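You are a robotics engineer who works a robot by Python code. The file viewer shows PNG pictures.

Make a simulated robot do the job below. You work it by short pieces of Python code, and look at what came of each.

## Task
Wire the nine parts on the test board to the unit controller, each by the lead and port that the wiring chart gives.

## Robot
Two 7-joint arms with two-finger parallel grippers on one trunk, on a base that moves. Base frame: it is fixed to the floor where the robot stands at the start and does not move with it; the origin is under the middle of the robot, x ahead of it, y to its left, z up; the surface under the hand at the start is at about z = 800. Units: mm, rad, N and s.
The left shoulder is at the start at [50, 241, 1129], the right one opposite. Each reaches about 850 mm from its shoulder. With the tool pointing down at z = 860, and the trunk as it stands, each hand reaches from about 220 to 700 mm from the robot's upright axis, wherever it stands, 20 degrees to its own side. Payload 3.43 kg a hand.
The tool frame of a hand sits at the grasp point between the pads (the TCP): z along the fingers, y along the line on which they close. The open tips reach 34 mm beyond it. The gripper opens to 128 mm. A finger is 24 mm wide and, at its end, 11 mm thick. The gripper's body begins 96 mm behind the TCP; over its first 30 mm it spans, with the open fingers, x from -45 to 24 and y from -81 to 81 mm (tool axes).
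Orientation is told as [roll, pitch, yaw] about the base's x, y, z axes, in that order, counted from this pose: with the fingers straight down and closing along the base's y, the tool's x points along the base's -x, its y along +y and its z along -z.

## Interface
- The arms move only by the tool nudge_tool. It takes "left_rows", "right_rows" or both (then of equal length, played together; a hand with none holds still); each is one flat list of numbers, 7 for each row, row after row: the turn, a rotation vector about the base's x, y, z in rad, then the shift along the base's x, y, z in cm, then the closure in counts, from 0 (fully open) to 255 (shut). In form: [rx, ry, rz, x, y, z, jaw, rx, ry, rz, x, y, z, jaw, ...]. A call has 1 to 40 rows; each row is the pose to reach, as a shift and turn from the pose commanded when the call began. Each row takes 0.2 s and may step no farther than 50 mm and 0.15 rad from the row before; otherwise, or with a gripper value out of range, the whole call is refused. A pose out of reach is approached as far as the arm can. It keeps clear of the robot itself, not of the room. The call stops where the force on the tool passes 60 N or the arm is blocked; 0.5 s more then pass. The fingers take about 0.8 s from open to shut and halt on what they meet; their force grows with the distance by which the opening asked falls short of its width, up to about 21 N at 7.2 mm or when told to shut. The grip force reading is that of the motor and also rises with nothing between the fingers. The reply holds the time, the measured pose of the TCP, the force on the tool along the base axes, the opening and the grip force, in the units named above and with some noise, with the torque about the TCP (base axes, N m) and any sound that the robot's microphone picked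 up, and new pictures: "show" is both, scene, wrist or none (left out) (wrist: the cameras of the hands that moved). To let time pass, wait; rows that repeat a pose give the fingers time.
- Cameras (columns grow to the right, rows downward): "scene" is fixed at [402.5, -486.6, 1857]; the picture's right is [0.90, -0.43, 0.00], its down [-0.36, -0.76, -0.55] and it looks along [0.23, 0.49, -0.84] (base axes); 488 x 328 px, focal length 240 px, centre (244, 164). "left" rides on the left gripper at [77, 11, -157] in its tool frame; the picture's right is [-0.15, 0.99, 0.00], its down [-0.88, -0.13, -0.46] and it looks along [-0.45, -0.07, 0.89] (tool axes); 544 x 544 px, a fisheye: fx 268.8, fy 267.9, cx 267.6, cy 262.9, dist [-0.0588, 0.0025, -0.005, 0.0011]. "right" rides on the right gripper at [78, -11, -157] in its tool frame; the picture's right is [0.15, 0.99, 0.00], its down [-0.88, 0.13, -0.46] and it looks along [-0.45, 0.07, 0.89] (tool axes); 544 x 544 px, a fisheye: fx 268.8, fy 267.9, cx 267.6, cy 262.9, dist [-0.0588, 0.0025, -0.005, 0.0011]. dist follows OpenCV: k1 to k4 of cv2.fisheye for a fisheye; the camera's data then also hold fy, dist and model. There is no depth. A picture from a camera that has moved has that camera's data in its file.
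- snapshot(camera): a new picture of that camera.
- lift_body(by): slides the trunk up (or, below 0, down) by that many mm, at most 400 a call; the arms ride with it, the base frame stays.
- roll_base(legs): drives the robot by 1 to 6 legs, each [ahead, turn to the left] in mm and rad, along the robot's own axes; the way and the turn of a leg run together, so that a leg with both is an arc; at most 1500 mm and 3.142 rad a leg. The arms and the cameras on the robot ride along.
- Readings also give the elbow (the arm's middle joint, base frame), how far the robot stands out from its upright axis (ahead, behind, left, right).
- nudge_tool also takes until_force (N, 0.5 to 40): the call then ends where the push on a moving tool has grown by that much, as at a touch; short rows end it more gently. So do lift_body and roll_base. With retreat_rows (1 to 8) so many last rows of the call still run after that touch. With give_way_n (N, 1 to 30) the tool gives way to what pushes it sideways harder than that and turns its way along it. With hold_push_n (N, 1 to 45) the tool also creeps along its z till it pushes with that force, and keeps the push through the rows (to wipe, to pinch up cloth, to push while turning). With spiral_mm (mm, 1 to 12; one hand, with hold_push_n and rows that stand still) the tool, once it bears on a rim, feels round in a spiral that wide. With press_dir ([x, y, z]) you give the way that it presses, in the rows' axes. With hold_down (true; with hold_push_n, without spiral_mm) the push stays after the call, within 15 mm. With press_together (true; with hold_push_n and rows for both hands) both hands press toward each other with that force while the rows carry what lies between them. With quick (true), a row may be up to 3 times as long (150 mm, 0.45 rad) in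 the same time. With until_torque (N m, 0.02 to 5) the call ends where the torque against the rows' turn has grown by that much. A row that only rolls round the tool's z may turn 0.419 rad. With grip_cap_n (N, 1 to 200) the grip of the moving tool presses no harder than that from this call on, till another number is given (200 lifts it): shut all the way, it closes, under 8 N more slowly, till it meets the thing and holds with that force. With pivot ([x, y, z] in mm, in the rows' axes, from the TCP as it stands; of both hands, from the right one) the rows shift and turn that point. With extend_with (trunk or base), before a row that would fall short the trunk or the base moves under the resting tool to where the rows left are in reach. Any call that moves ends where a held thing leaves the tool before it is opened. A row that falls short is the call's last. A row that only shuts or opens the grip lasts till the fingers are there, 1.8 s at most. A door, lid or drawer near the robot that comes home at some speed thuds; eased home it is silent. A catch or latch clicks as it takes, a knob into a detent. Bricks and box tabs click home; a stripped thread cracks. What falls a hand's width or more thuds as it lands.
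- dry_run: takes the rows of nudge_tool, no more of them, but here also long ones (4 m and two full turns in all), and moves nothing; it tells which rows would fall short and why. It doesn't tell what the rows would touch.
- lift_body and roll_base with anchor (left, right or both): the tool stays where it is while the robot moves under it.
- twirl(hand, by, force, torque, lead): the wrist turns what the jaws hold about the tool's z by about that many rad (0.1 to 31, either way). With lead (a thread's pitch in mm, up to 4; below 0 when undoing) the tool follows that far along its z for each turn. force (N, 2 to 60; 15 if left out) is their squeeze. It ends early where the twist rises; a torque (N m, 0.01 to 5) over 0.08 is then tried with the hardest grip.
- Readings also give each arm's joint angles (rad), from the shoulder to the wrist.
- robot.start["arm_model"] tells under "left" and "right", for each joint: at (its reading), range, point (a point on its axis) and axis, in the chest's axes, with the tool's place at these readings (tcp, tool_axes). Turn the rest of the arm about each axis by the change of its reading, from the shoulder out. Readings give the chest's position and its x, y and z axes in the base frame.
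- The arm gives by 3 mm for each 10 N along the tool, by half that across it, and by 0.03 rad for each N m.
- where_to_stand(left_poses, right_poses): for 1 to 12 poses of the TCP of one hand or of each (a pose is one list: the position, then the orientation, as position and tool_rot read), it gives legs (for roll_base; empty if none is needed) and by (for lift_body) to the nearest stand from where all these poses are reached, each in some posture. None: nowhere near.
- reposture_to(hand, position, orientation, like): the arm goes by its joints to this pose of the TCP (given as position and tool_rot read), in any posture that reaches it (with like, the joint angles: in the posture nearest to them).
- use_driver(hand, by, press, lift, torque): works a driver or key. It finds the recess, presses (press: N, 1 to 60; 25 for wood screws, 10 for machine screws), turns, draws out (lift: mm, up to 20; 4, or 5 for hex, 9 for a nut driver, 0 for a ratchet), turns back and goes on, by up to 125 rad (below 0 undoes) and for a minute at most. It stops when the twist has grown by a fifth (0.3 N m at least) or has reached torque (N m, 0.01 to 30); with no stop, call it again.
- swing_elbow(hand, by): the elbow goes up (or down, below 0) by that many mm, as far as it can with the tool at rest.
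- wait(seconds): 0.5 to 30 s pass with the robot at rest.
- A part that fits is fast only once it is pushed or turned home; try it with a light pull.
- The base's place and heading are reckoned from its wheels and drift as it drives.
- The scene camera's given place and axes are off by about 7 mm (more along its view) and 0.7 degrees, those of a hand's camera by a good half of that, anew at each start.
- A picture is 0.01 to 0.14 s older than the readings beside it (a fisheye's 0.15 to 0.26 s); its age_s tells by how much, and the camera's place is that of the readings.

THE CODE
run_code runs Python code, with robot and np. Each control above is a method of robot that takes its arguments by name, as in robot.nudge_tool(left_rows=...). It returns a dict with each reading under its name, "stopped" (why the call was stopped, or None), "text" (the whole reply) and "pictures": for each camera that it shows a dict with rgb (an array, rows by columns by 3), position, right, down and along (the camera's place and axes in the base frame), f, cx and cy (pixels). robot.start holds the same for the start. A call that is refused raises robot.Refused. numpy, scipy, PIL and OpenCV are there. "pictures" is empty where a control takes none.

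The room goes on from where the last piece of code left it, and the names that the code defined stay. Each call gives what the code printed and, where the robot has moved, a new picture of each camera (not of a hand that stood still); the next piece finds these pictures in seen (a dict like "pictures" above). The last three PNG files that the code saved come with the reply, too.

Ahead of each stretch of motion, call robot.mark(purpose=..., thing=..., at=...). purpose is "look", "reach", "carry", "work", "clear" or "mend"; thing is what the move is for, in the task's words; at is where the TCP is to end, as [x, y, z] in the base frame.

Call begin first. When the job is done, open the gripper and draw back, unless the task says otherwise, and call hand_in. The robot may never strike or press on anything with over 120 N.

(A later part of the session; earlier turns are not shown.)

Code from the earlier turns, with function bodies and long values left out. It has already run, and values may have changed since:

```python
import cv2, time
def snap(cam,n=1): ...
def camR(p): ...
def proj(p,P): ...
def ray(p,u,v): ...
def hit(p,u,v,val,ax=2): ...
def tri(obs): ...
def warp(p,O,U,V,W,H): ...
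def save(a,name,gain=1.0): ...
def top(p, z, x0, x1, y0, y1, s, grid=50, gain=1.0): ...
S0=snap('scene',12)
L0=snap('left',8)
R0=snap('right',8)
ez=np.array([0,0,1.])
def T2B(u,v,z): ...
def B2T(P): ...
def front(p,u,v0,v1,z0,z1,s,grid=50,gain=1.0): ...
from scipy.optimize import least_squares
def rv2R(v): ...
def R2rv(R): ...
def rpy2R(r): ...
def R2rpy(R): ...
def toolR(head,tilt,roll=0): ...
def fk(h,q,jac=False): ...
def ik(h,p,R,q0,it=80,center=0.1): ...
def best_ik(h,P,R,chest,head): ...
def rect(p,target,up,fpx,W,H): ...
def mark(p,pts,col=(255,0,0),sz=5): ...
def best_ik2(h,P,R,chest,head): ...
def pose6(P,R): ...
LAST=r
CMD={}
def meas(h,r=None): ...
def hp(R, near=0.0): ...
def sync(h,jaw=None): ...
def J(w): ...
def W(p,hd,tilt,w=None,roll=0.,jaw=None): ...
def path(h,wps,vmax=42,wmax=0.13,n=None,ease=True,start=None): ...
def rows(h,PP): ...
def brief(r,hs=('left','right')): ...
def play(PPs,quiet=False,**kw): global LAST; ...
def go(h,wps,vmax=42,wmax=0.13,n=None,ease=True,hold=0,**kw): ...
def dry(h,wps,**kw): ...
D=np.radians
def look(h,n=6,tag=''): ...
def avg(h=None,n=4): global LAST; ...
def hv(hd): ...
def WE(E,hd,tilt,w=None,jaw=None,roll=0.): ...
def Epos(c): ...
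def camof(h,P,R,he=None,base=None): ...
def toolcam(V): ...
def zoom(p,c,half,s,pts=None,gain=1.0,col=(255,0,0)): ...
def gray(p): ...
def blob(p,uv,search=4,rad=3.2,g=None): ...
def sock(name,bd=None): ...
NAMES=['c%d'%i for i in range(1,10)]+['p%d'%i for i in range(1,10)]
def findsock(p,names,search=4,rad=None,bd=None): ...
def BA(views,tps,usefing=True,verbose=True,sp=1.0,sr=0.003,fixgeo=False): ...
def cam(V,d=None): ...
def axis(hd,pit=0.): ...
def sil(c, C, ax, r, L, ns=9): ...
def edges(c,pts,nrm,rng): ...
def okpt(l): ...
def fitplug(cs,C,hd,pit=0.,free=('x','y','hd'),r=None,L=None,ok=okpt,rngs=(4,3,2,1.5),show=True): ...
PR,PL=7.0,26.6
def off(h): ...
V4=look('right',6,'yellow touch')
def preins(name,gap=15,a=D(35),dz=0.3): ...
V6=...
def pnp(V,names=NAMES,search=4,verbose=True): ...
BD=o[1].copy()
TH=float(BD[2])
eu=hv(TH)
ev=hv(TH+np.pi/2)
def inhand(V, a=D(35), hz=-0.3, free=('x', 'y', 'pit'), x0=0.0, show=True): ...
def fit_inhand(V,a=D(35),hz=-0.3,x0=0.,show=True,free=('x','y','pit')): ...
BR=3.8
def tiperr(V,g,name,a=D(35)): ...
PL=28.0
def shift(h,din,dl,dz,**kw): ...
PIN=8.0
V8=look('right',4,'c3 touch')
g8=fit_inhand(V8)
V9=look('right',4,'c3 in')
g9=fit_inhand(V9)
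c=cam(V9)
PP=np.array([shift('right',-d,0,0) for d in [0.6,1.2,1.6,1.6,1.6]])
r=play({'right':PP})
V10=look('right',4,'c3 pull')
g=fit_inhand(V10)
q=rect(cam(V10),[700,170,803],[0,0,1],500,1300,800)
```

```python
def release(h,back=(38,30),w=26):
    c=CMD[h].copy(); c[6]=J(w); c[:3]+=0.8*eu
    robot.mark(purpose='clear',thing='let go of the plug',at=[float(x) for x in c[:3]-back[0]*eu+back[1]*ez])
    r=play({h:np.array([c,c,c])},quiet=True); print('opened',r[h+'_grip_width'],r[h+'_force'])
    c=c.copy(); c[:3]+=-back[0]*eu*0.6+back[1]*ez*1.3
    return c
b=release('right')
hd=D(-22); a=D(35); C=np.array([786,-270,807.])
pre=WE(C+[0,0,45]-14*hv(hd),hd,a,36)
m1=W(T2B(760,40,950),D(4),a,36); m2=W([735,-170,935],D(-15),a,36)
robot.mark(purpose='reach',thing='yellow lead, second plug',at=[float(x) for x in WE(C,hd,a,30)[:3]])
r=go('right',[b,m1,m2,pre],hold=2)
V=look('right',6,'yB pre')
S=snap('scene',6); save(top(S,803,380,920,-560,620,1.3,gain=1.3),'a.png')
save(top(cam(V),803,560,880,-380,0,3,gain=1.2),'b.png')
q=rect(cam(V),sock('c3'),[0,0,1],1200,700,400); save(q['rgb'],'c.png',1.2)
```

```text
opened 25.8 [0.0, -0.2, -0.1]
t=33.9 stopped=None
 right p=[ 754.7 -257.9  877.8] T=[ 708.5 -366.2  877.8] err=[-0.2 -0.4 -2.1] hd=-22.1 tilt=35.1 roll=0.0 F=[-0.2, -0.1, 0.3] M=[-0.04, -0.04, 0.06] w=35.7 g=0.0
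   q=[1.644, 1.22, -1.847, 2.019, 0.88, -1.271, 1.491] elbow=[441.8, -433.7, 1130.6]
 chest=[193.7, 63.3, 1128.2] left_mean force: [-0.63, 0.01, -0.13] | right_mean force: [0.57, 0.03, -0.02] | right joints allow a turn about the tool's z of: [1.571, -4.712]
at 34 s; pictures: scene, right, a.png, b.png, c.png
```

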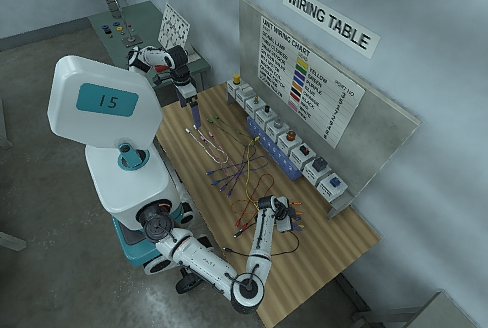

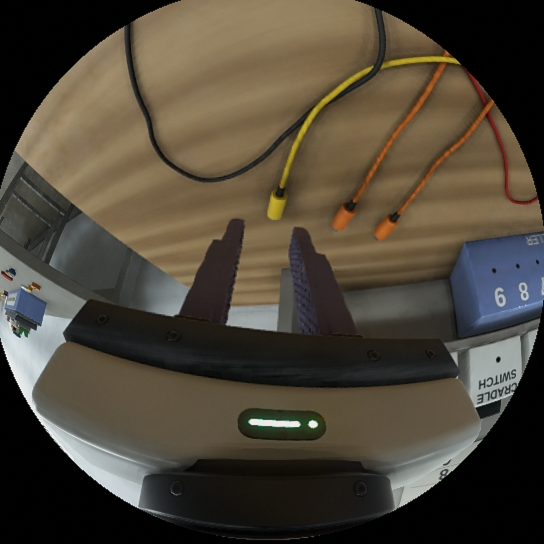

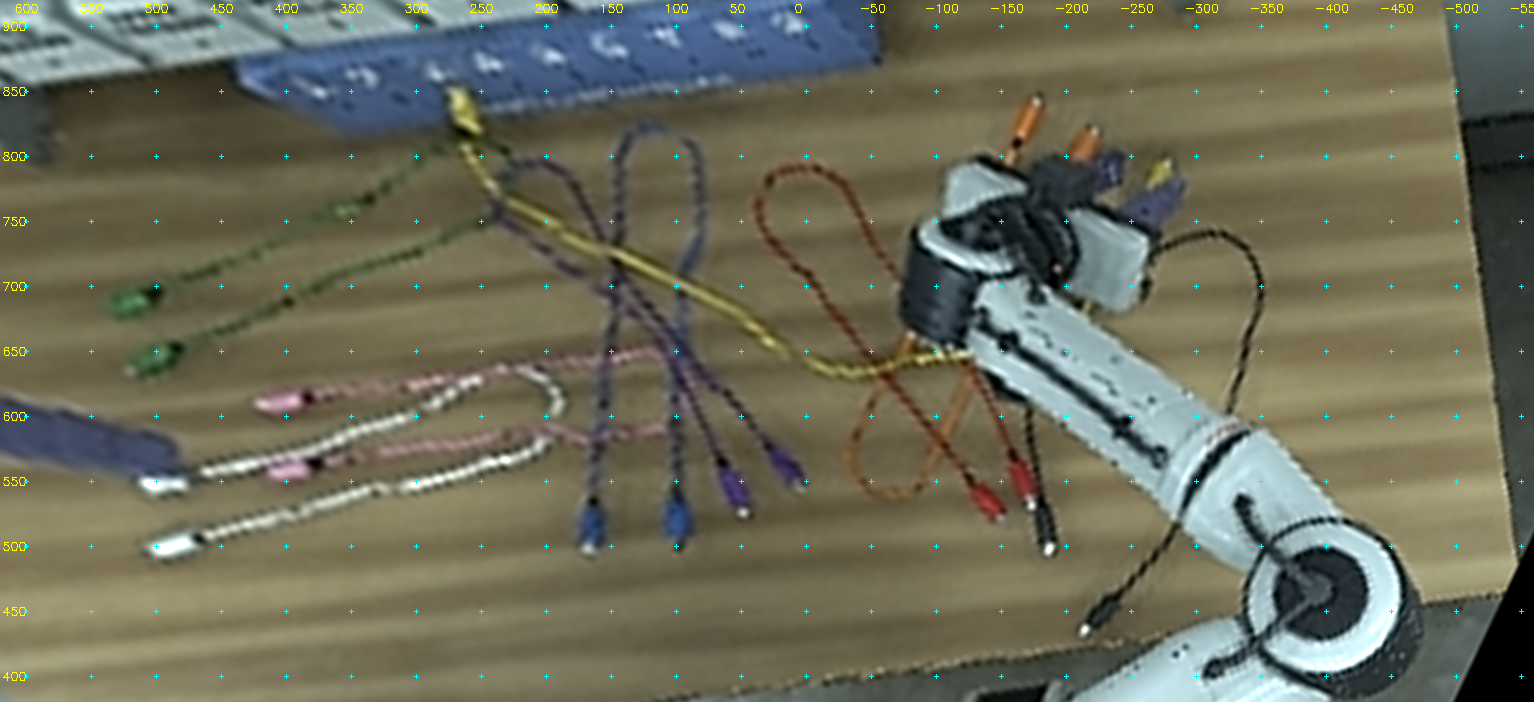

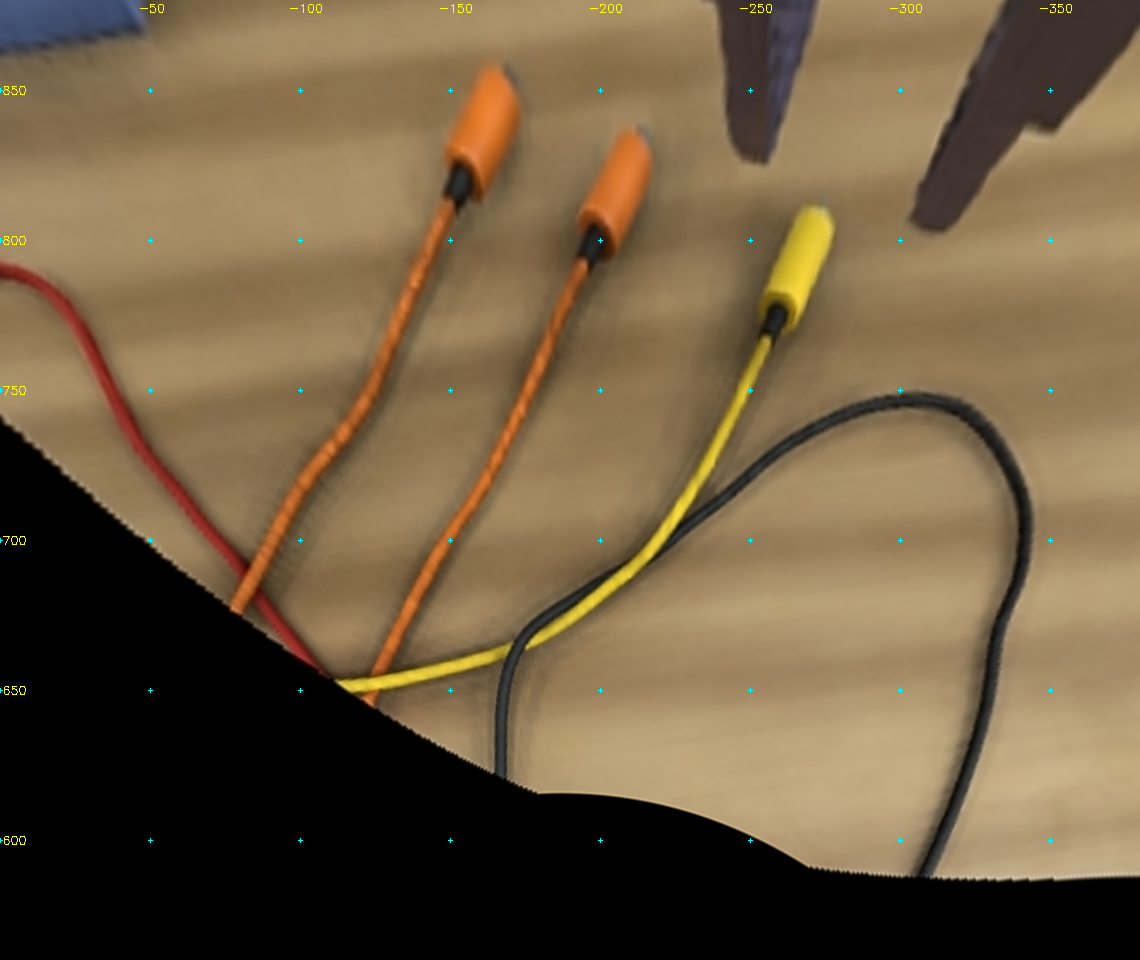

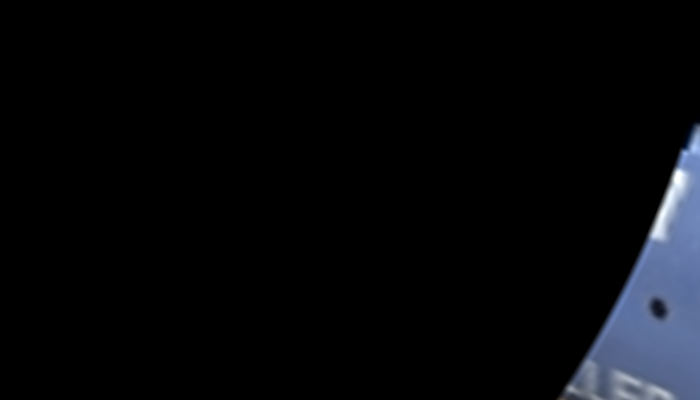

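```python
def triad(obs): return tri(obs)
bx=np.array([193.5,63.2,0])
q=rect(S,[193,0,750],[0,0,1],1500,1000,1000)
q=mark(q,[bx+190*hv(t)+790*ez for t in np.linspace(0,2*np.pi,48)],(255,0,0))
q=mark(q,[bx+z*ez for z in range(0,1001,100)],(255,255,0))
save(q['rgb'],'a.png',1.5)
# points of the robot seen by both hand cameras at the start
qa=rect(R0,[150,0,700],[0,0,1],600,900,900); qb=rect(L0,[150,0,700],[0,0,1],600,900,900); qc=rect(S0,[150,0,700],[0,0,1],1400,900,900)
print('screw on waist R',tri([(qa,318,436),(qc,328,430)]))
print('screw front R',tri([(qa,377,406),(qb,413,262)]))
print('screw front L',tri([(qa,486,277),(qb,529,424)]))
print('knee R',tri([(qa,395,580),(qb,415,420)]))
print('thigh plate R',tri([(qa,168,435),(qc,190,505)]))
for phi in [0.5,0.6,0.7,0.8]:
    s=f'phi {phi}'
    for ad in [35,45,55]:
        for cz in [1130]:
            R=toolR(TH,D(ad)); P=sock('p1')-13*eu-34*R[:,2]
            qq,e,m,el=best_ik2('right',P,R,np.array([193.5,63.2,cz]),0.143+phi); s+=f' | a{ad} e{e:.0f} m{m:.2f} q4 {qq[3]:.2f}'
    print(s)
```

```text
screw on waist R (array([ 118.10084427, -129.90028957,  942.77560462]), [array([-0.5, -2.1]), array([0.8, 2.1])])
screw front R (array([133.30525697, -79.54893363, 926.16245175]), [array([-0.6, -0.4]), array([-0.6,  0.5])])
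screw front L (array([134.59199539,  76.71298727, 927.24885513]), [array([-0.6, -0.4]), array([-0.7,  0.6])])
knee R (array([ 135.4894357 , -136.61162093,  455.79284027]), [array([-5.2, -3.5]), array([-4.9,  3.7])])
thigh plate R (array([  50.35490406, -211.91280559,  955.45430228]), [array([ 0.5, 27.5]), array([ -3.5, -27.9])])
phi 0.5 | a35 e81 m0.00 q4 0.10 | a45 e72 m0.03 q4 0.33 | a55 e110 m0.00 q4 0.21
phi 0.6 | a35 e25 m0.14 q4 0.38 | a45 e8 m0.00 q4 0.21 | a55 e0 m0.03 q4 0.37
phi 0.7 | a35 e2 m0.10 q4 0.13 | a45 e0 m0.27 q4 0.58 | a55 e0 m0.30 q4 0.74
phi 0.8 | a35 e0 m0.46 q4 0.67 | a45 e0 m0.49 q4 0.86 | a55 e0 m0.47 q4 0.96
at 34 s; pictures: a.png
```

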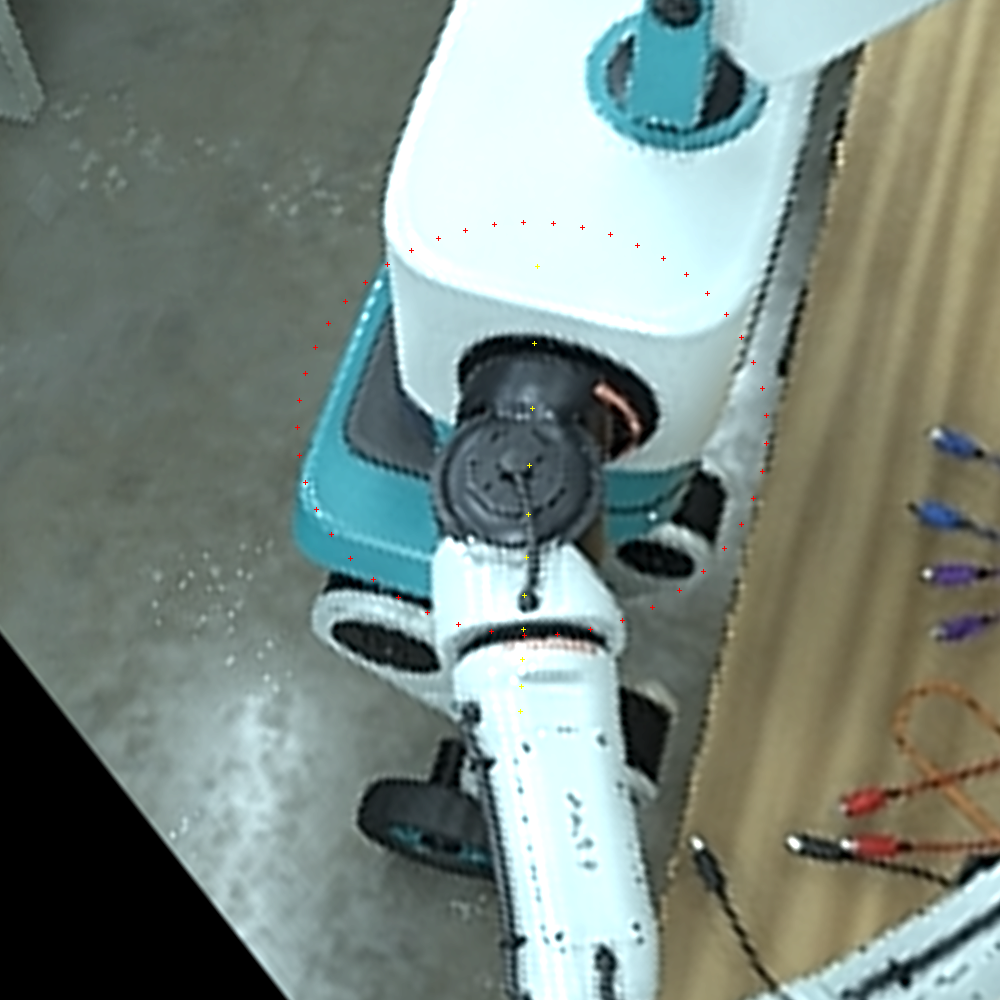

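```python
PLF=26.6
def locate(V,C,hd,show=True,**kw):
    return fitplug([cam(V)],[C[0],C[1],807.],hd,L=PLF,show=show,**kw)
def relplug(V,a,hz=-0.3,C=(0,0)):
    Rt=toolR(0,a); c=camof(V['hand'],-34*Rt[:,2],Rt,base=V)
    return fitplug([c],[C[0],C[1],hz],0.,L=PLF)
def HZ(a): return 7-12*np.sin(a)-0.4
def descend(h,f,a,w=30,along=0.5):
    hd=f['hd']; hd+=2*np.pi*np.round((CMD[h][3]-hd)/(2*np.pi))
    Eg=np.r_[f['C'][:2],800.7+12*np.sin(a)]+along*hv(hd)
    go(h,[WE(Eg+[0,0,15]-1.5*hv(hd),hd,a,w),WE(Eg+[0,0,3.5],hd,a,w)],vmax=14,quiet=True)
    c0=CMD[h].copy()
    r=play({h:np.array([c0+np.r_[0,0,-0.7*k,0,0,0,0] for k in range(1,11)])},until_force=1.5)
    CMD[h][3:6]=c0[3:6]
    V=look(h,4,'touch'); g=relplug(V,a,HZ(a)); print('E',np.round(Epos(CMD[h]),1),'aim',np.round(Eg,1))
    return V,g
def close(h,g,a,along=0.5):
    c1=CMD[h].copy(); hd=c1[3]; dx=g['x']+along; dy=g['y']
    c1[:3]+=(dx if abs(dx)>1.0 else 0)*hv(hd)+(dy if abs(dy)>1.0 else 0)*hv(hd+np.pi/2); c1[6]=J(22); c2=c1.copy(); c2[6]=255
    r=play({h:np.array([c1,c2,c2,c2])})
    V=look(h,4,'gripped'); g=fit_inhand(V,a,HZ(a)); return V,g
f=locate(V,[791,-266],D(-21))
Vt,g=descend('right',f,a)
save(np.hstack([f['im'],g['im']]),'a.png',1.2)
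```

```text
{'x': 784.5, 'y': -263.54, 'z': 807.0, 'hd': -23.16, 'pit': 0.0, 'r': 7.0, 'L': 26.6, 'rms': 0.29}
t=37.2 stopped=stopped in row 7 (right hand): the force on the tool changed by as much as was asked; the commanded pose now lies on the row's line, as far along as the tool got
 right p=[ 768.  -255.1  835. ] T=[ 722.1 -365.4  835. ] err=[1.  1.  3.1] hd=-23.2 tilt=35.0 roll=0.0 F=[0.2, -0.3, 0.4] M=[-0.02, 0.01, 0.03] w=30.7 g=0.2
   q=[1.541, 1.152, -1.866, 1.923, 0.801, -1.197, 1.56] elbow=[456.9, -424.0, 1117.4]
 chest=[193.7, 63.3, 1128.2] right joints allow a turn about the tool's z of: [1.571, -4.712] | stopped in row 7 (right hand): the force on the tool changed by as much as was asked; the commanded pose now lies on the row's line, as far along as the tool got
{'x': 1.18, 'y': -0.52, 'z': -0.28, 'hd': 0.08, 'pit': 0.0, 'r': 7.0, 'L': 26.6, 'rms': 0.27}
E [ 785.9 -262.8  807.1] aim [ 785.  -263.7  807.6]
at 37 s; pictures: scene, right, a.png
```

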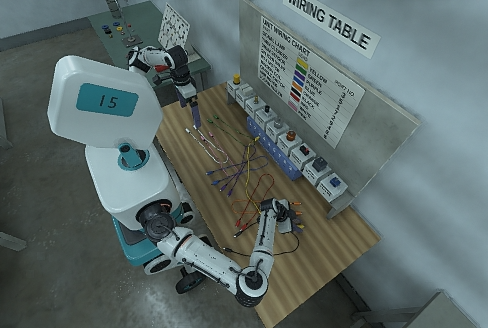

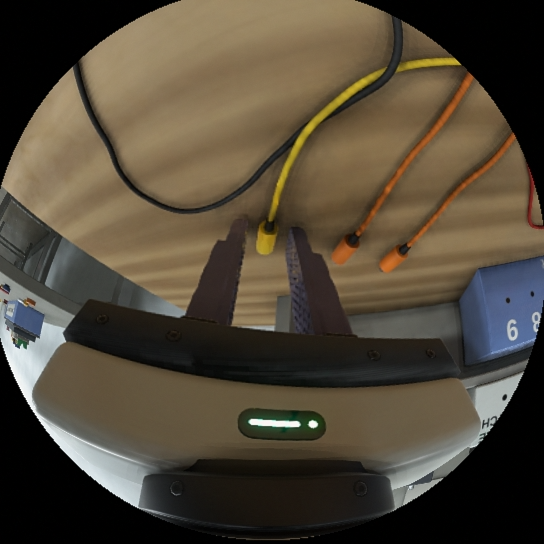

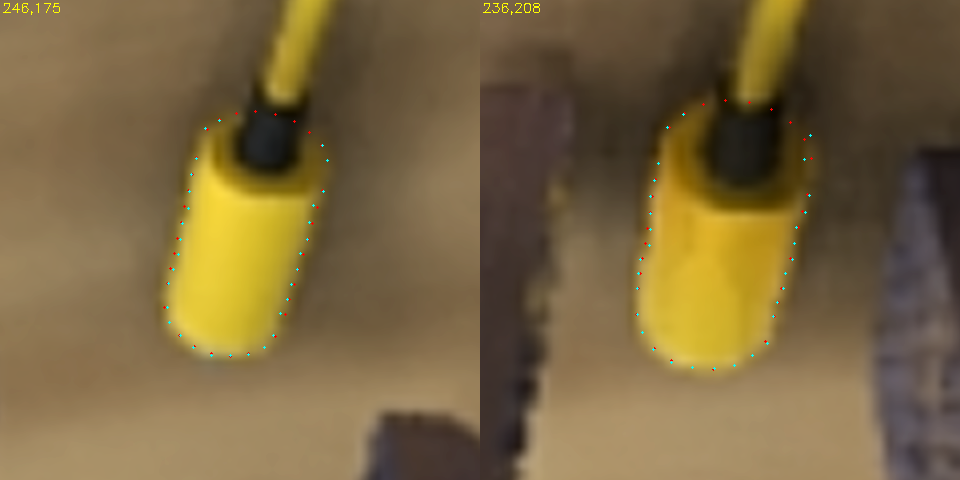

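```python
Vg,g=close('right',g,a); GI={'right':g}
PHI=0.8
c0=CMD['right'].copy(); up=c0.copy(); up[:3]+=[-25,8,110]
u2=W([715,-150,1040],D(-30),a,jaw=255)
u3=W(T2B(705,-75,1010),TH-PHI,a,jaw=255)
robot.mark(purpose='carry',thing='yellow lead to the signal lamp',at=[float(x) for x in preins('p1',-PIN)[:3]])
r=go('right',[up,u2,u3],vmax=30)
def overview(name='a.png',z=803):
    global S
    S=snap('scene',6); save(top(S,z,380,920,-560,620,1.3,gain=1.3),name)
overview()
save(g['im'],'b.png')
```

```text
t=38.2 stopped=None
 right p=[ 768.6 -257.3  835.3] T=[ 722.3 -367.7  835.3] err=[-0.9 -1.5  0.3] hd=-23.2 tilt=35.0 roll=0.0 F=[0.0, 0.3, 0.3] M=[0.03, -0.01, 0.02] w=12.6 g=20.8
   q=[1.541, 1.154, -1.866, 1.922, 0.803, -1.196, 1.557] elbow=[456.9, -424.0, 1117.4]
 chest=[193.7, 63.3, 1128.2] left_mean force: [-0.04, 0.01, -0.18] | right_mean force: [-0.11, -0.38, 0.08] | right joints allow a turn about the tool's z of: [1.571, -4.712]
in hand {'x': 1.92, 'y': -0.29, 'z': -0.28, 'hd': 0.0, 'pit': -5.8, 'rms': 0.55} tip [23.8  -0.29 -2.51]
t=42.0 stopped=None
 right p=[ 707.2   31.1 1010.7] T=[ 704.1  -73.4 1010.7] err=[-1.2  1.5  0.7] hd=-37.1 tilt=34.7 roll=-0.0 F=[0.3, -0.3, -0.2] M=[-0.01, 0.03, 0.03] w=12.7 g=20.9
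   q=[1.958, 0.248, -1.78, 1.693, 1.433, -1.77, 2.155] elbow=[565.3, -185.8, 1241.6]
 chest=[193.7, 63.4, 1128.3] right joints allow a turn about the tool's z of: [0.873, -5.061]
at 42 s; pictures: scene, right, a.png, b.png
```

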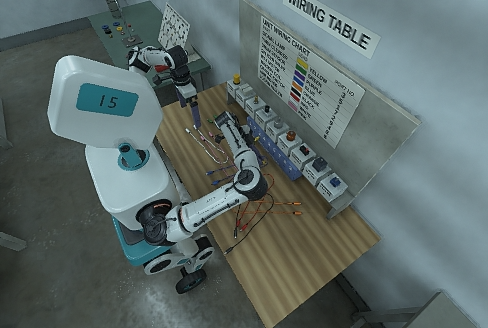

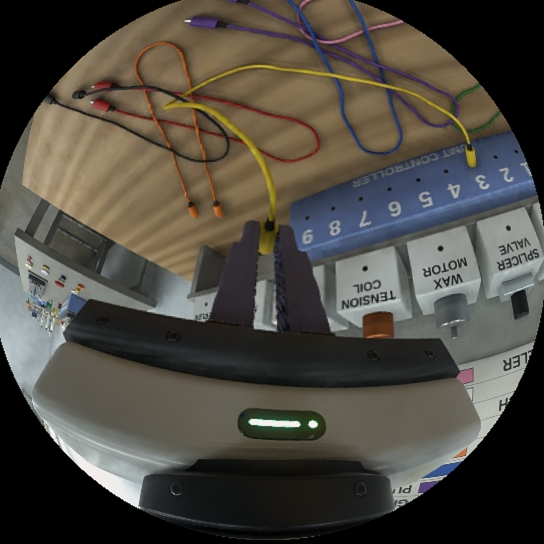

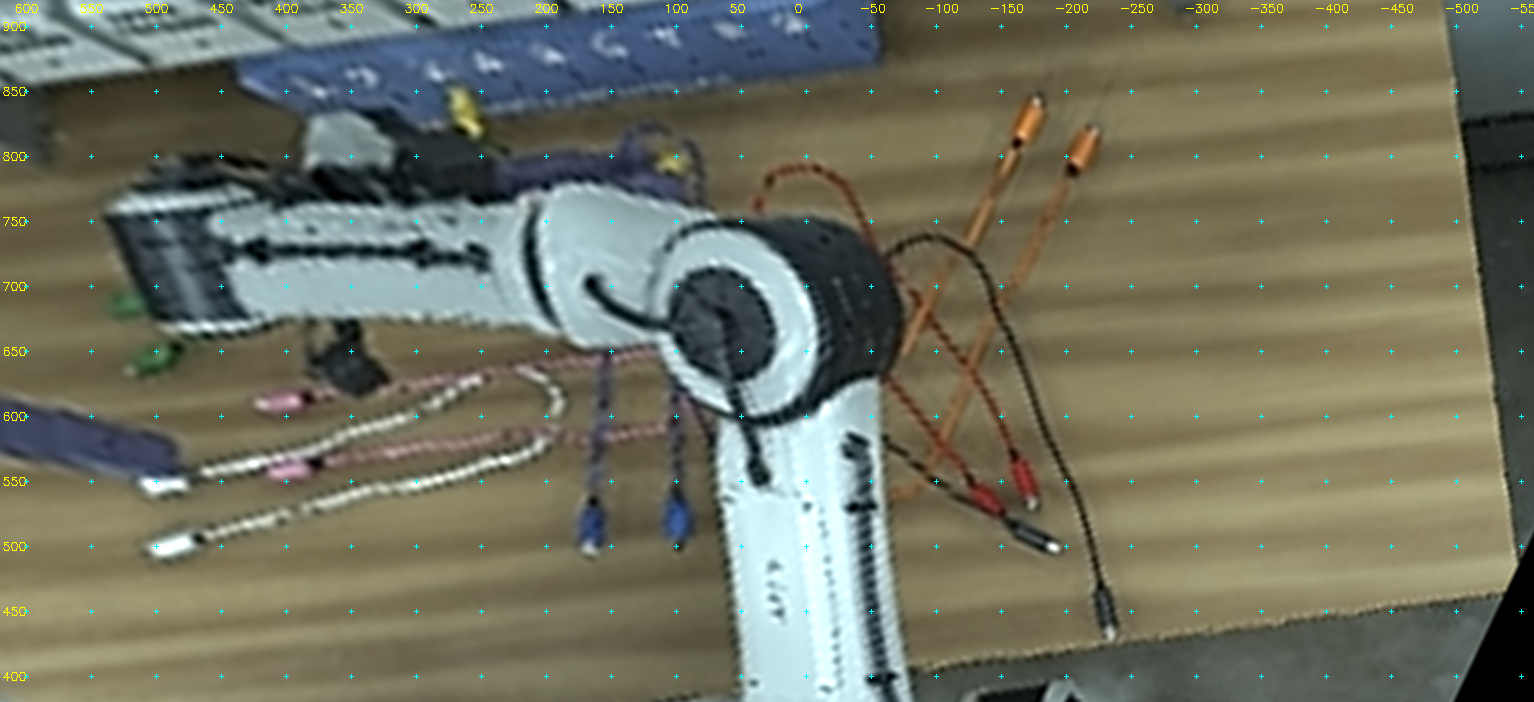

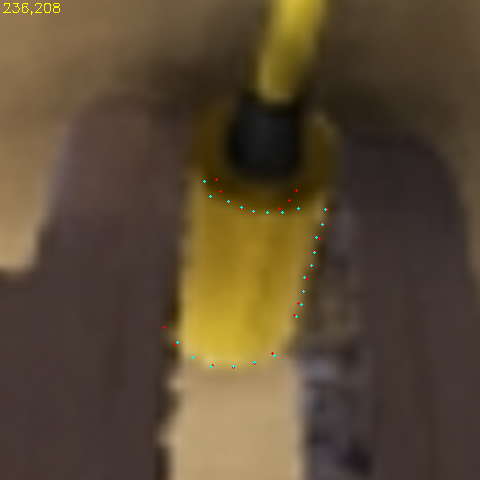

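```python
avg(n=1); V=look('right',8,'yB up')
save(top(cam(V),803,430,860,-300,300,2.4,gain=1.2),'a.png')
save(zoom(V,(170,105),75,8,gain=1.2),'b.png')
def fit_inhand(V,a=D(35),hz=-0.3,x0=0.,show=True):
    c,ok=inhand(V,a,hz); par=dict(x=x0,y=0.,z=hz,hd=0.,pit=0.)
    cl=dict(c); cl['rgb']=np.log(c['rgb']+12)*70
    def geo(p):
        C=np.array([p['x'],p['y'],p['z']]); ax=axis(p['hd'],p['pit']); pts,nrm,lab=sil(c,C,ax,PR,PL)
        k=np.array([ok(l) for l in lab]); pts=list(pts[k]);nrm=list(nrm[k])
        e2=np.cross(ez,ax); e2/=np.linalg.norm(e2); e1=np.cross(ax,e2)
        for an in np.linspace(-1.3,1.3,9):
            n=e1*np.cos(an)+e2*np.sin(an); pts.append(C-ax*PL/2+BR*n); nrm.append(n)
        return np.array(pts),np.array(nrm)
    for rng,free in ((4,('x','y')),(2,('x','y')),(1.6,('x','y','pit')),(1.2,('x','y','pit'))):
        pts,nrm=geo(par); e,n,w=edges(c,pts,nrm,rng)
        if 'pit' not in free: w[-9:]=0
        def res(x):
            p=dict(par); p.update(zip(free,x)); return np.r_[((proj(c,geo(p)[0])-e)*n).sum(1)*w,p['pit']*3]
        s=least_squares(res,[par[k] for k in free],loss='cauchy',f_scale=rng/5,x_scale='jac'); par.update(zip(free,s.x))
    par['rms']=float(np.sqrt(np.mean(s.fun**2))); C=np.array([par['x'],par['y'],par['z']]); par['C']=C
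    par['tip']=C+axis(par['hd'],par['pit'])*(PL/2+PIN)
    cc=proj(c,C); im=zoom(c,cc,30,8,proj(c,geo(par)[0]),1.3); x0=int(round(cc[0]))-30;y0=int(round(cc[1]))-30
    for q,ww in zip(e,w):
        if ww>0: cv2.circle(im,(int(round((q[0]-x0)*8)),int(round((q[1]-y0)*8))),1,(0,255,255),-1)
    par['im']=im
    if show: print('in hand',{k:round(float(np.degrees(v) if k in('hd','pit') else v),2) for k,v in par.items() if k not in('im','C','tip')},'tip',np.round(par['tip'],2))
    return par
save(np.hstack([fit_inhand(x)['im'] for x in [V6,Vg,V]]),'c.png')
```

```text
in hand {'x': -0.83, 'y': 0.01, 'z': -0.3, 'hd': 0.0, 'pit': 0.31, 'rms': 0.34} tip [21.17  0.01 -0.18]
in hand {'x': -0.18, 'y': -0.25, 'z': -0.3, 'hd': 0.0, 'pit': 0.16, 'rms': 0.19} tip [21.82 -0.25 -0.24]
in hand {'x': -0.25, 'y': -0.25, 'z': -0.3, 'hd': 0.0, 'pit': 0.5, 'rms': 0.29} tip [21.75 -0.25 -0.11]
at 44 s; pictures: scene, a.png, b.png, c.png
```

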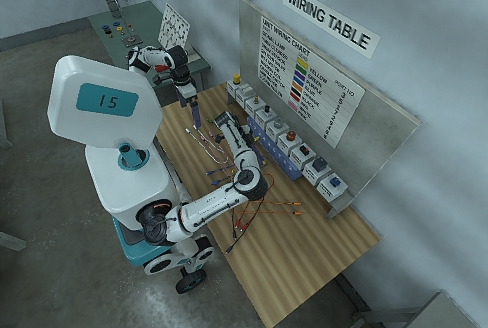

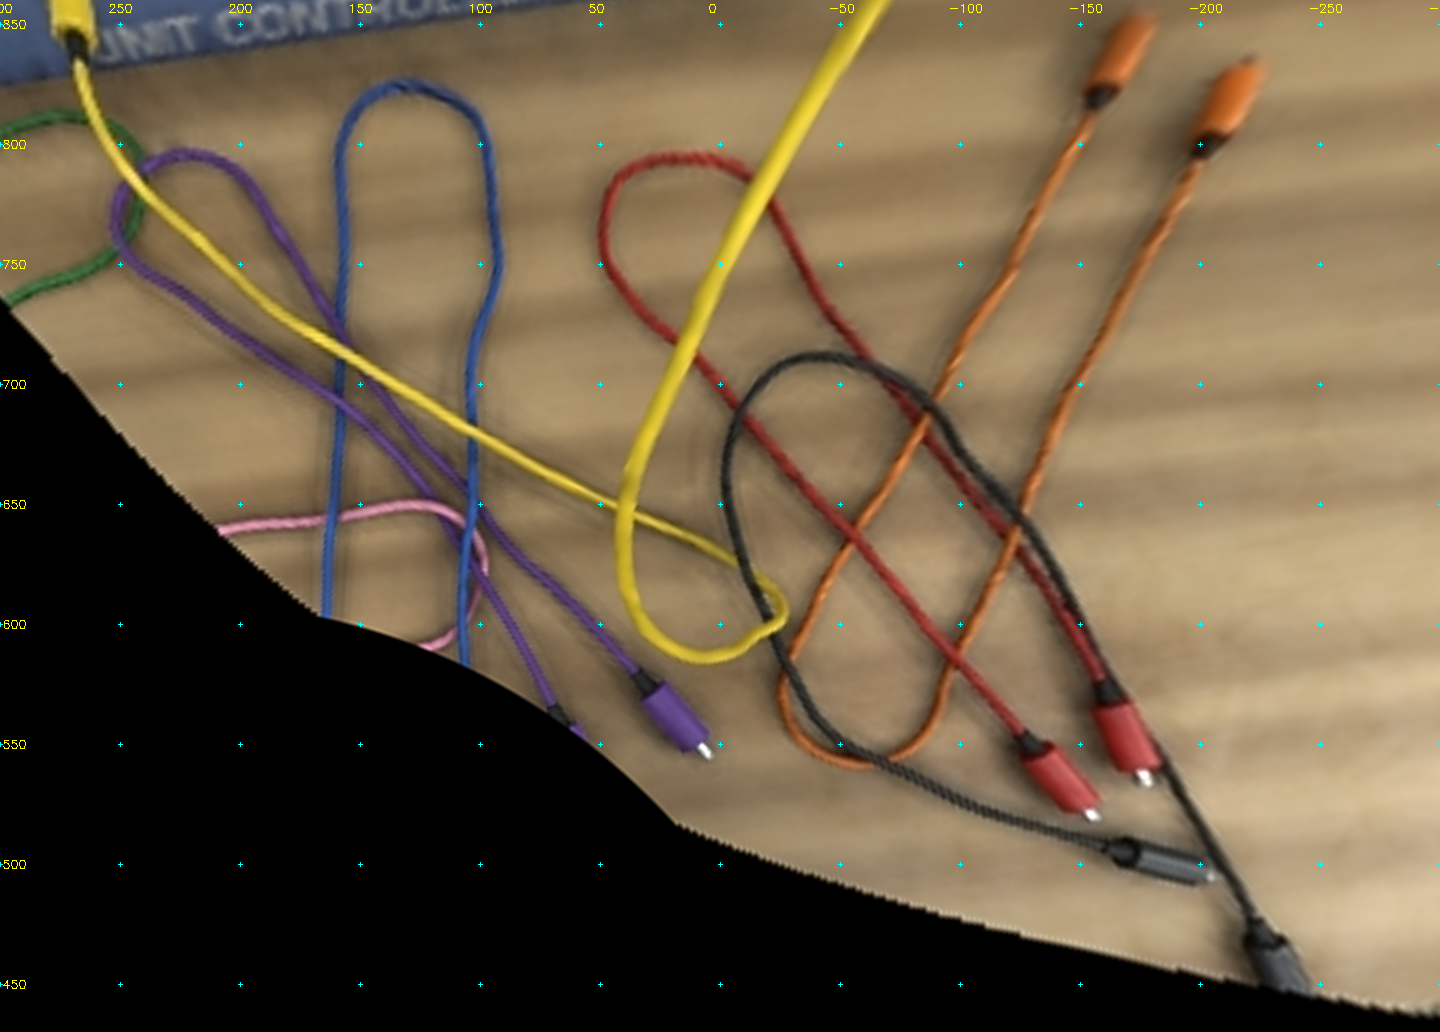

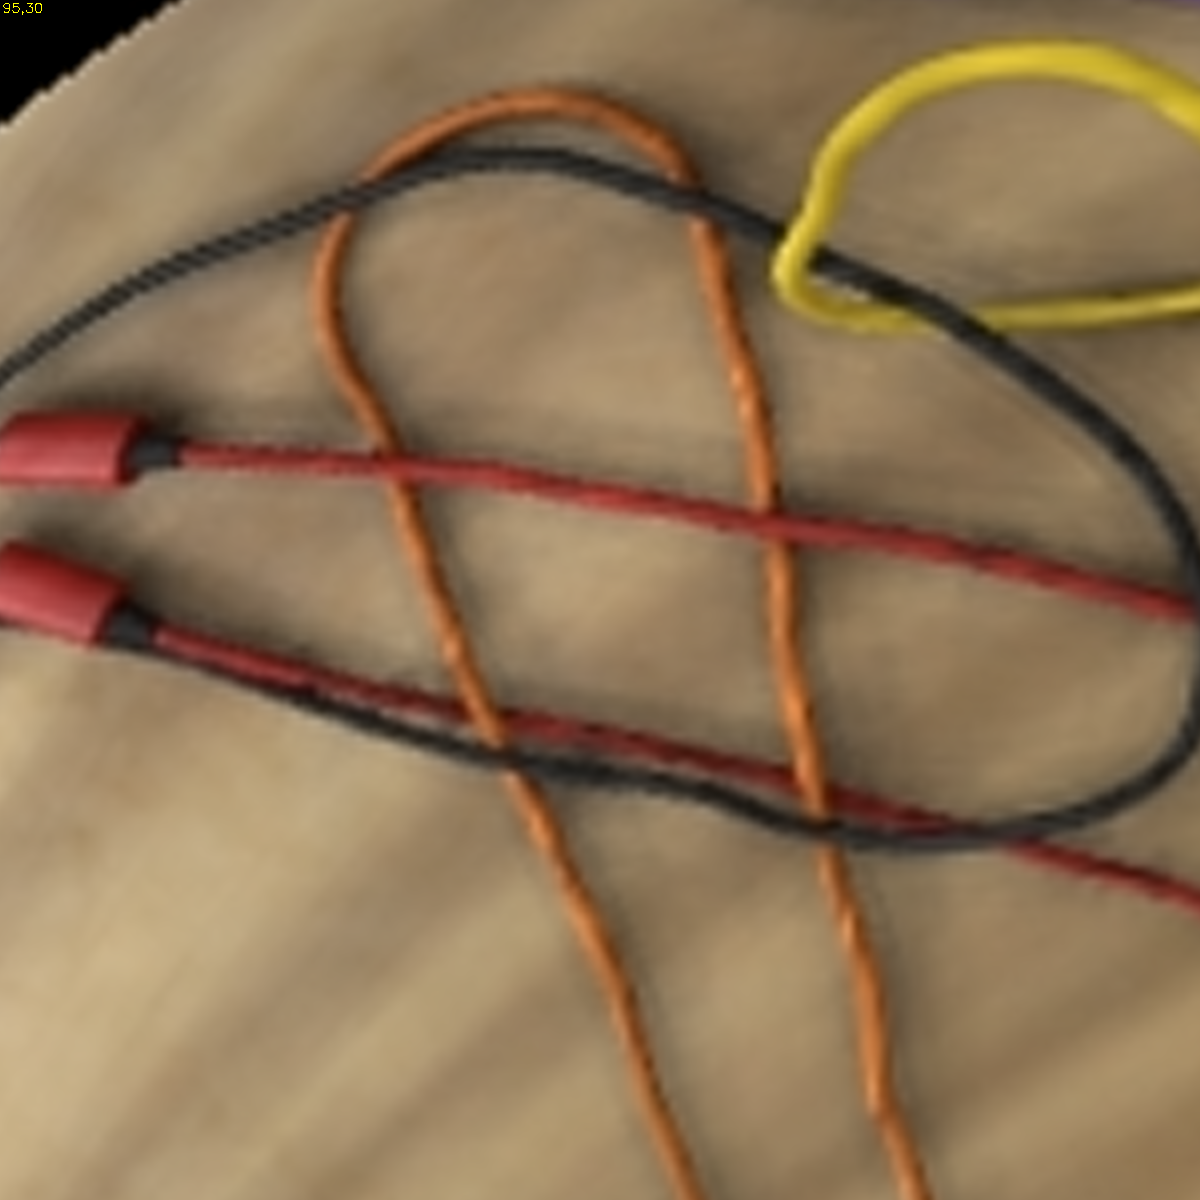

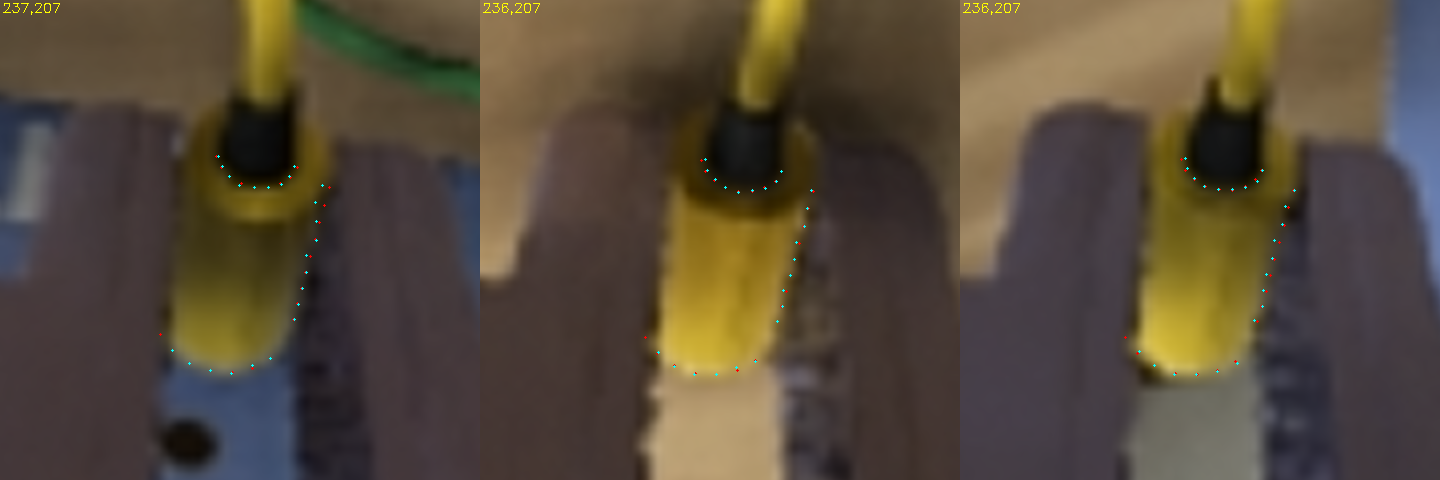

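```python
def turn(legs,**kw):
    global LAST
    r=robot.roll_base(legs=legs,**kw); LAST=r
    for h in CMD: sync(h)
    brief(r); print(r['robot x, y, heading']); return r
r=turn([[0,PHI]])
avg(n=1); V=look('right',6,'after turn'); pnp(V,search=7)
overview()
```

```text
t=50.4 stopped=stopped in leg 1: the robot was blocked (the scanner: something stands in the base's way); the commanded pose is now the measured one
 left p=[ 290.4  422.4 1158.3] T=[ 349.4  375.  1158.3] err=[0. 0. 0.] hd=49.3 tilt=0.1 roll=-0.1 F=[-0.2, -0.7, -0.3] M=[0.03, -0.01, 0.0] w=128.1 g=0.0
   q=[2.135, 0.686, -1.339, 1.847, 2.199, -1.972, 1.347] elbow=[45.7, 537.8, 1266.5]
 right p=[ 603.7  374.7 1009.8] T=[ 652.3  281.7 1009.8] err=[0. 0. 0.] hd=3.8 tilt=34.7 roll=-0.0 F=[-0.8, -0.1, -0.4] M=[0.04, 0.0, 0.03] w=12.6 g=21.4
   q=[1.958, 0.251, -1.78, 1.693, 1.431, -1.77, 2.154] elbow=[638.9, 120.0, 1239.3]
 chest=[193.7, 63.3, 1128.3] stops so far: 1 | stopped in leg 1: the robot was blocked (the scanner: something stands in the base's way); the commanded pose is now the measured one
[194.9, 59.7, 0.863]
dv [ 4.3423 -5.3691 -0.3079  0.0024 -0.0009 -0.0131] {'c1': [0.06, 0.01], 'c2': [0.03, 0.09], 'c4': [-0.05, -0.07], 'c5': [0.04, 0.04], 'c6': [-0.0, 0.02], 'c7': [-0.07, -0.02], 'c8': [-0.02, 0.11], 'c9': [-0.02, -0.06], 'p1': [-0.02, -0.01], 'p4': [-0.02, 0.02], 'p5': [-0.0, -0.04], 'p6': [0.0, -0.05], 'p7': [0.04, -0.07], 'p8': [0.02, 0.03], 'p9': [0.0, 0.02]}
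at 51 s; pictures: scene, right, left, a.png
```

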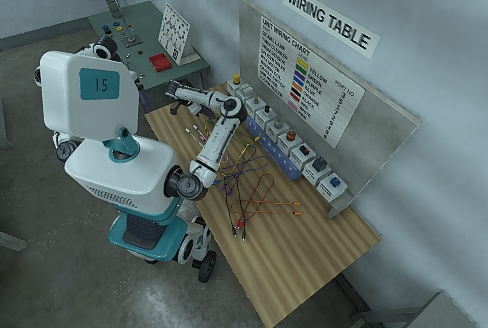

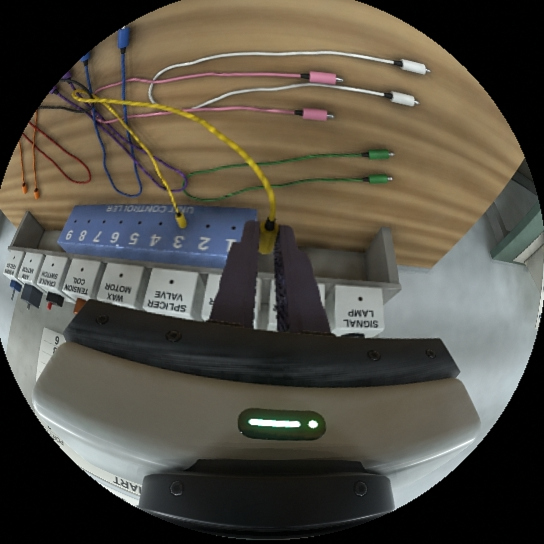

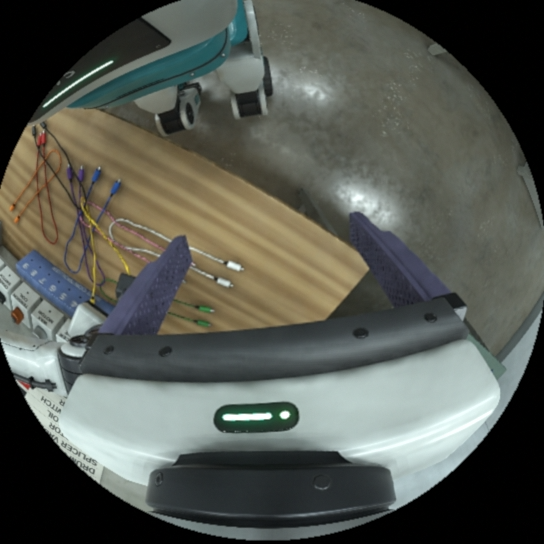

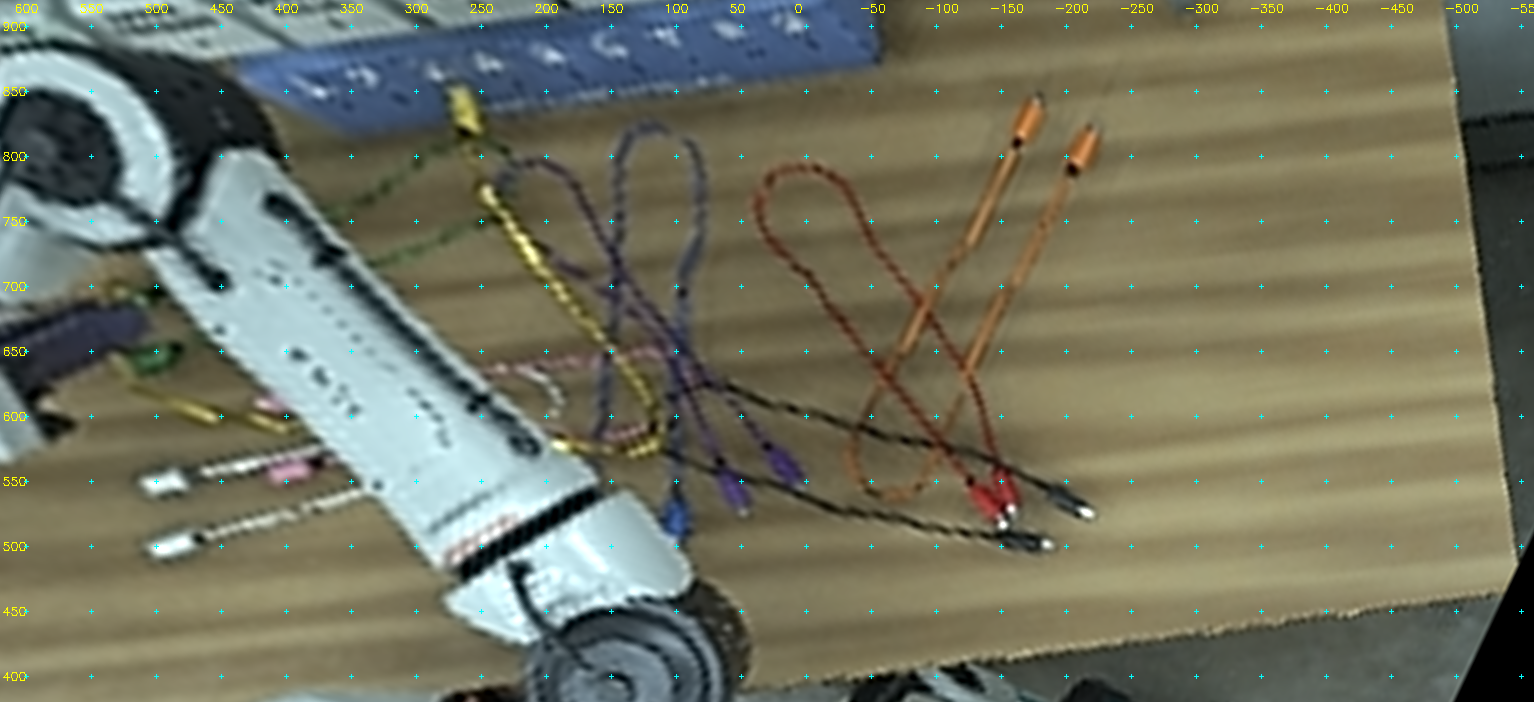

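```python
def rebase(V):
    global TH,eu,ev
    X=np.array([sock(k) for k in V['obs']]); U=np.array(list(V['obs'].values()))
    res=lambda d: np.r_[(proj(cam(V,d),X)-U).ravel()/0.15,d[:3]/[20,20,1.5],d[3:]/[0.003,0.003,0.03]]
    d=least_squares(res,V['dv'],loss='cauchy',f_scale=2,x_scale=[1,1,1,.003,.003,.003]).x
    Rz=rv2R([0,0,-d[5]]); o=Rz@(sock('c5')-V['tcp']-np.r_[d[:2],0])+V['tcp']
    BD[:2]=o[:2]; BD[2]-=d[5]; TH=float(BD[2]); eu=hv(TH); ev=hv(TH+np.pi/2); print('board now',np.round(BD[:4],4),'from',np.round(d,4))
BD0=BD.copy()
rebase(V); pnp(V)
def preins(name,gap=15,a=D(35),roll=0.,g=None):
    tip=np.array([PL/2+PIN-0.5,0,HZ(a)]) if g is None else g['tip']
    pit=0. if g is None else g['pit']*(abs(g['pit'])>D(1.5))
    R=toolR(TH,a-pit,roll)
    return W(sock(name)-gap*eu-R@(toolR(0,a).T@tip+[0,0,34]),TH,a-pit,roll=roll,jaw=255)
g=fit_inhand(V)
RO=D(25)
wps=[preins('p1',60,roll=RO*0.8,g=g)+np.r_[-25*ev+10*ez,0,0,0,0],preins('p1',30,roll=RO,g=g),preins('p1',12,roll=RO,g=g)]
t=dry('right',wps+[preins('p1',-14,roll=RO,g=g)],vmax=25)
if 'every row is in reach' in t['text']:
    robot.mark(purpose='carry',thing='yellow lead to the signal lamp',at=[float(x) for x in preins('p1',-PIN,roll=RO)[:3]])
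    r=go('right',wps,vmax=25,hold=2)
    V=look('right',6,'p1 pre'); pnp(V); g=fit_inhand(V); e=tiperr(V,g,'p1')
    c=cam(V); save(zoom(c,(268,245),70,7,proj(c,[sock(n) for n in NAMES]),1.2),'a.png')
```

```text
board now [843.8263 170.445    0.1611 845.63  ] from [ 4.4299 -5.3232 -0.2634  0.0023 -0.0006 -0.0133]
dv [-0.0256 -0.0113 -0.3037  0.0024 -0.0008  0.    ] {'c1': [0.06, 0.0], 'c2': [0.03, 0.08], 'c4': [-0.05, -0.07], 'c5': [0.04, 0.04], 'c6': [-0.0, 0.02], 'c7': [-0.07, -0.02], 'c8': [-0.02, 0.11], 'c9': [-0.02, -0.06], 'p1': [-0.0, -0.02], 'p4': [-0.03, 0.02], 'p5': [-0.01, -0.04], 'p6': [-0.0, -0.05], 'p7': [0.04, -0.07], 'p8': [0.02, 0.03], 'p9': [0.01, 0.02]}
in hand {'x': -0.24, 'y': -0.2, 'z': -0.3, 'hd': 0.0, 'pit': 0.76, 'rms': 0.31} tip [21.76 -0.2  -0.01]
12 rows: every row is in reach
t=53.6 stopped=None
 right p=[731.8 525.4 976.9] T=[806.6 401.2 976.9] err=[-0.4 -0.1 -0.1] hd=9.2 tilt=35.1 roll=25.3 F=[-0.7, -0.7, -0.4] M=[-0.01, -0.02, 0.01] w=12.6 g=20.8
   q=[1.747, 0.279, -1.789, 1.232, 1.087, -1.168, 1.946] elbow=[656.3, 124.3, 1174.9]
 chest=[192.8, 62.4, 1129.0] left_mean force: [-0.12, -0.08, -0.27] | right_mean force: [0.07, -0.37, -0.11] | right joints allow a turn about the tool's z of: [1.92, -5.061] | stops so far: 1
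dv [ 0.5933 -1.9117 -0.2283  0.0012  0.0001 -0.0006] {'c1': [-0.07, 0.03], 'c2': [0.02, 0.01], 'p1': [0.03, 0.07], 'p2': [-0.03, -0.09], 'p3': [0.02, -0.01], 'p4': [0.01, -0.01]}
in hand {'x': -0.94, 'y': -0.21, 'z': -0.3, 'hd': 0.0, 'pit': -0.87, 'rms': 0.29} tip [21.05 -0.21 -0.64]
tip - socket (in, left, up) [-12.74  -1.71  -0.71] axis yaw/pitch deg [ 0.3 -0.7]
at 54 s; pictures: scene, right, a.png
```

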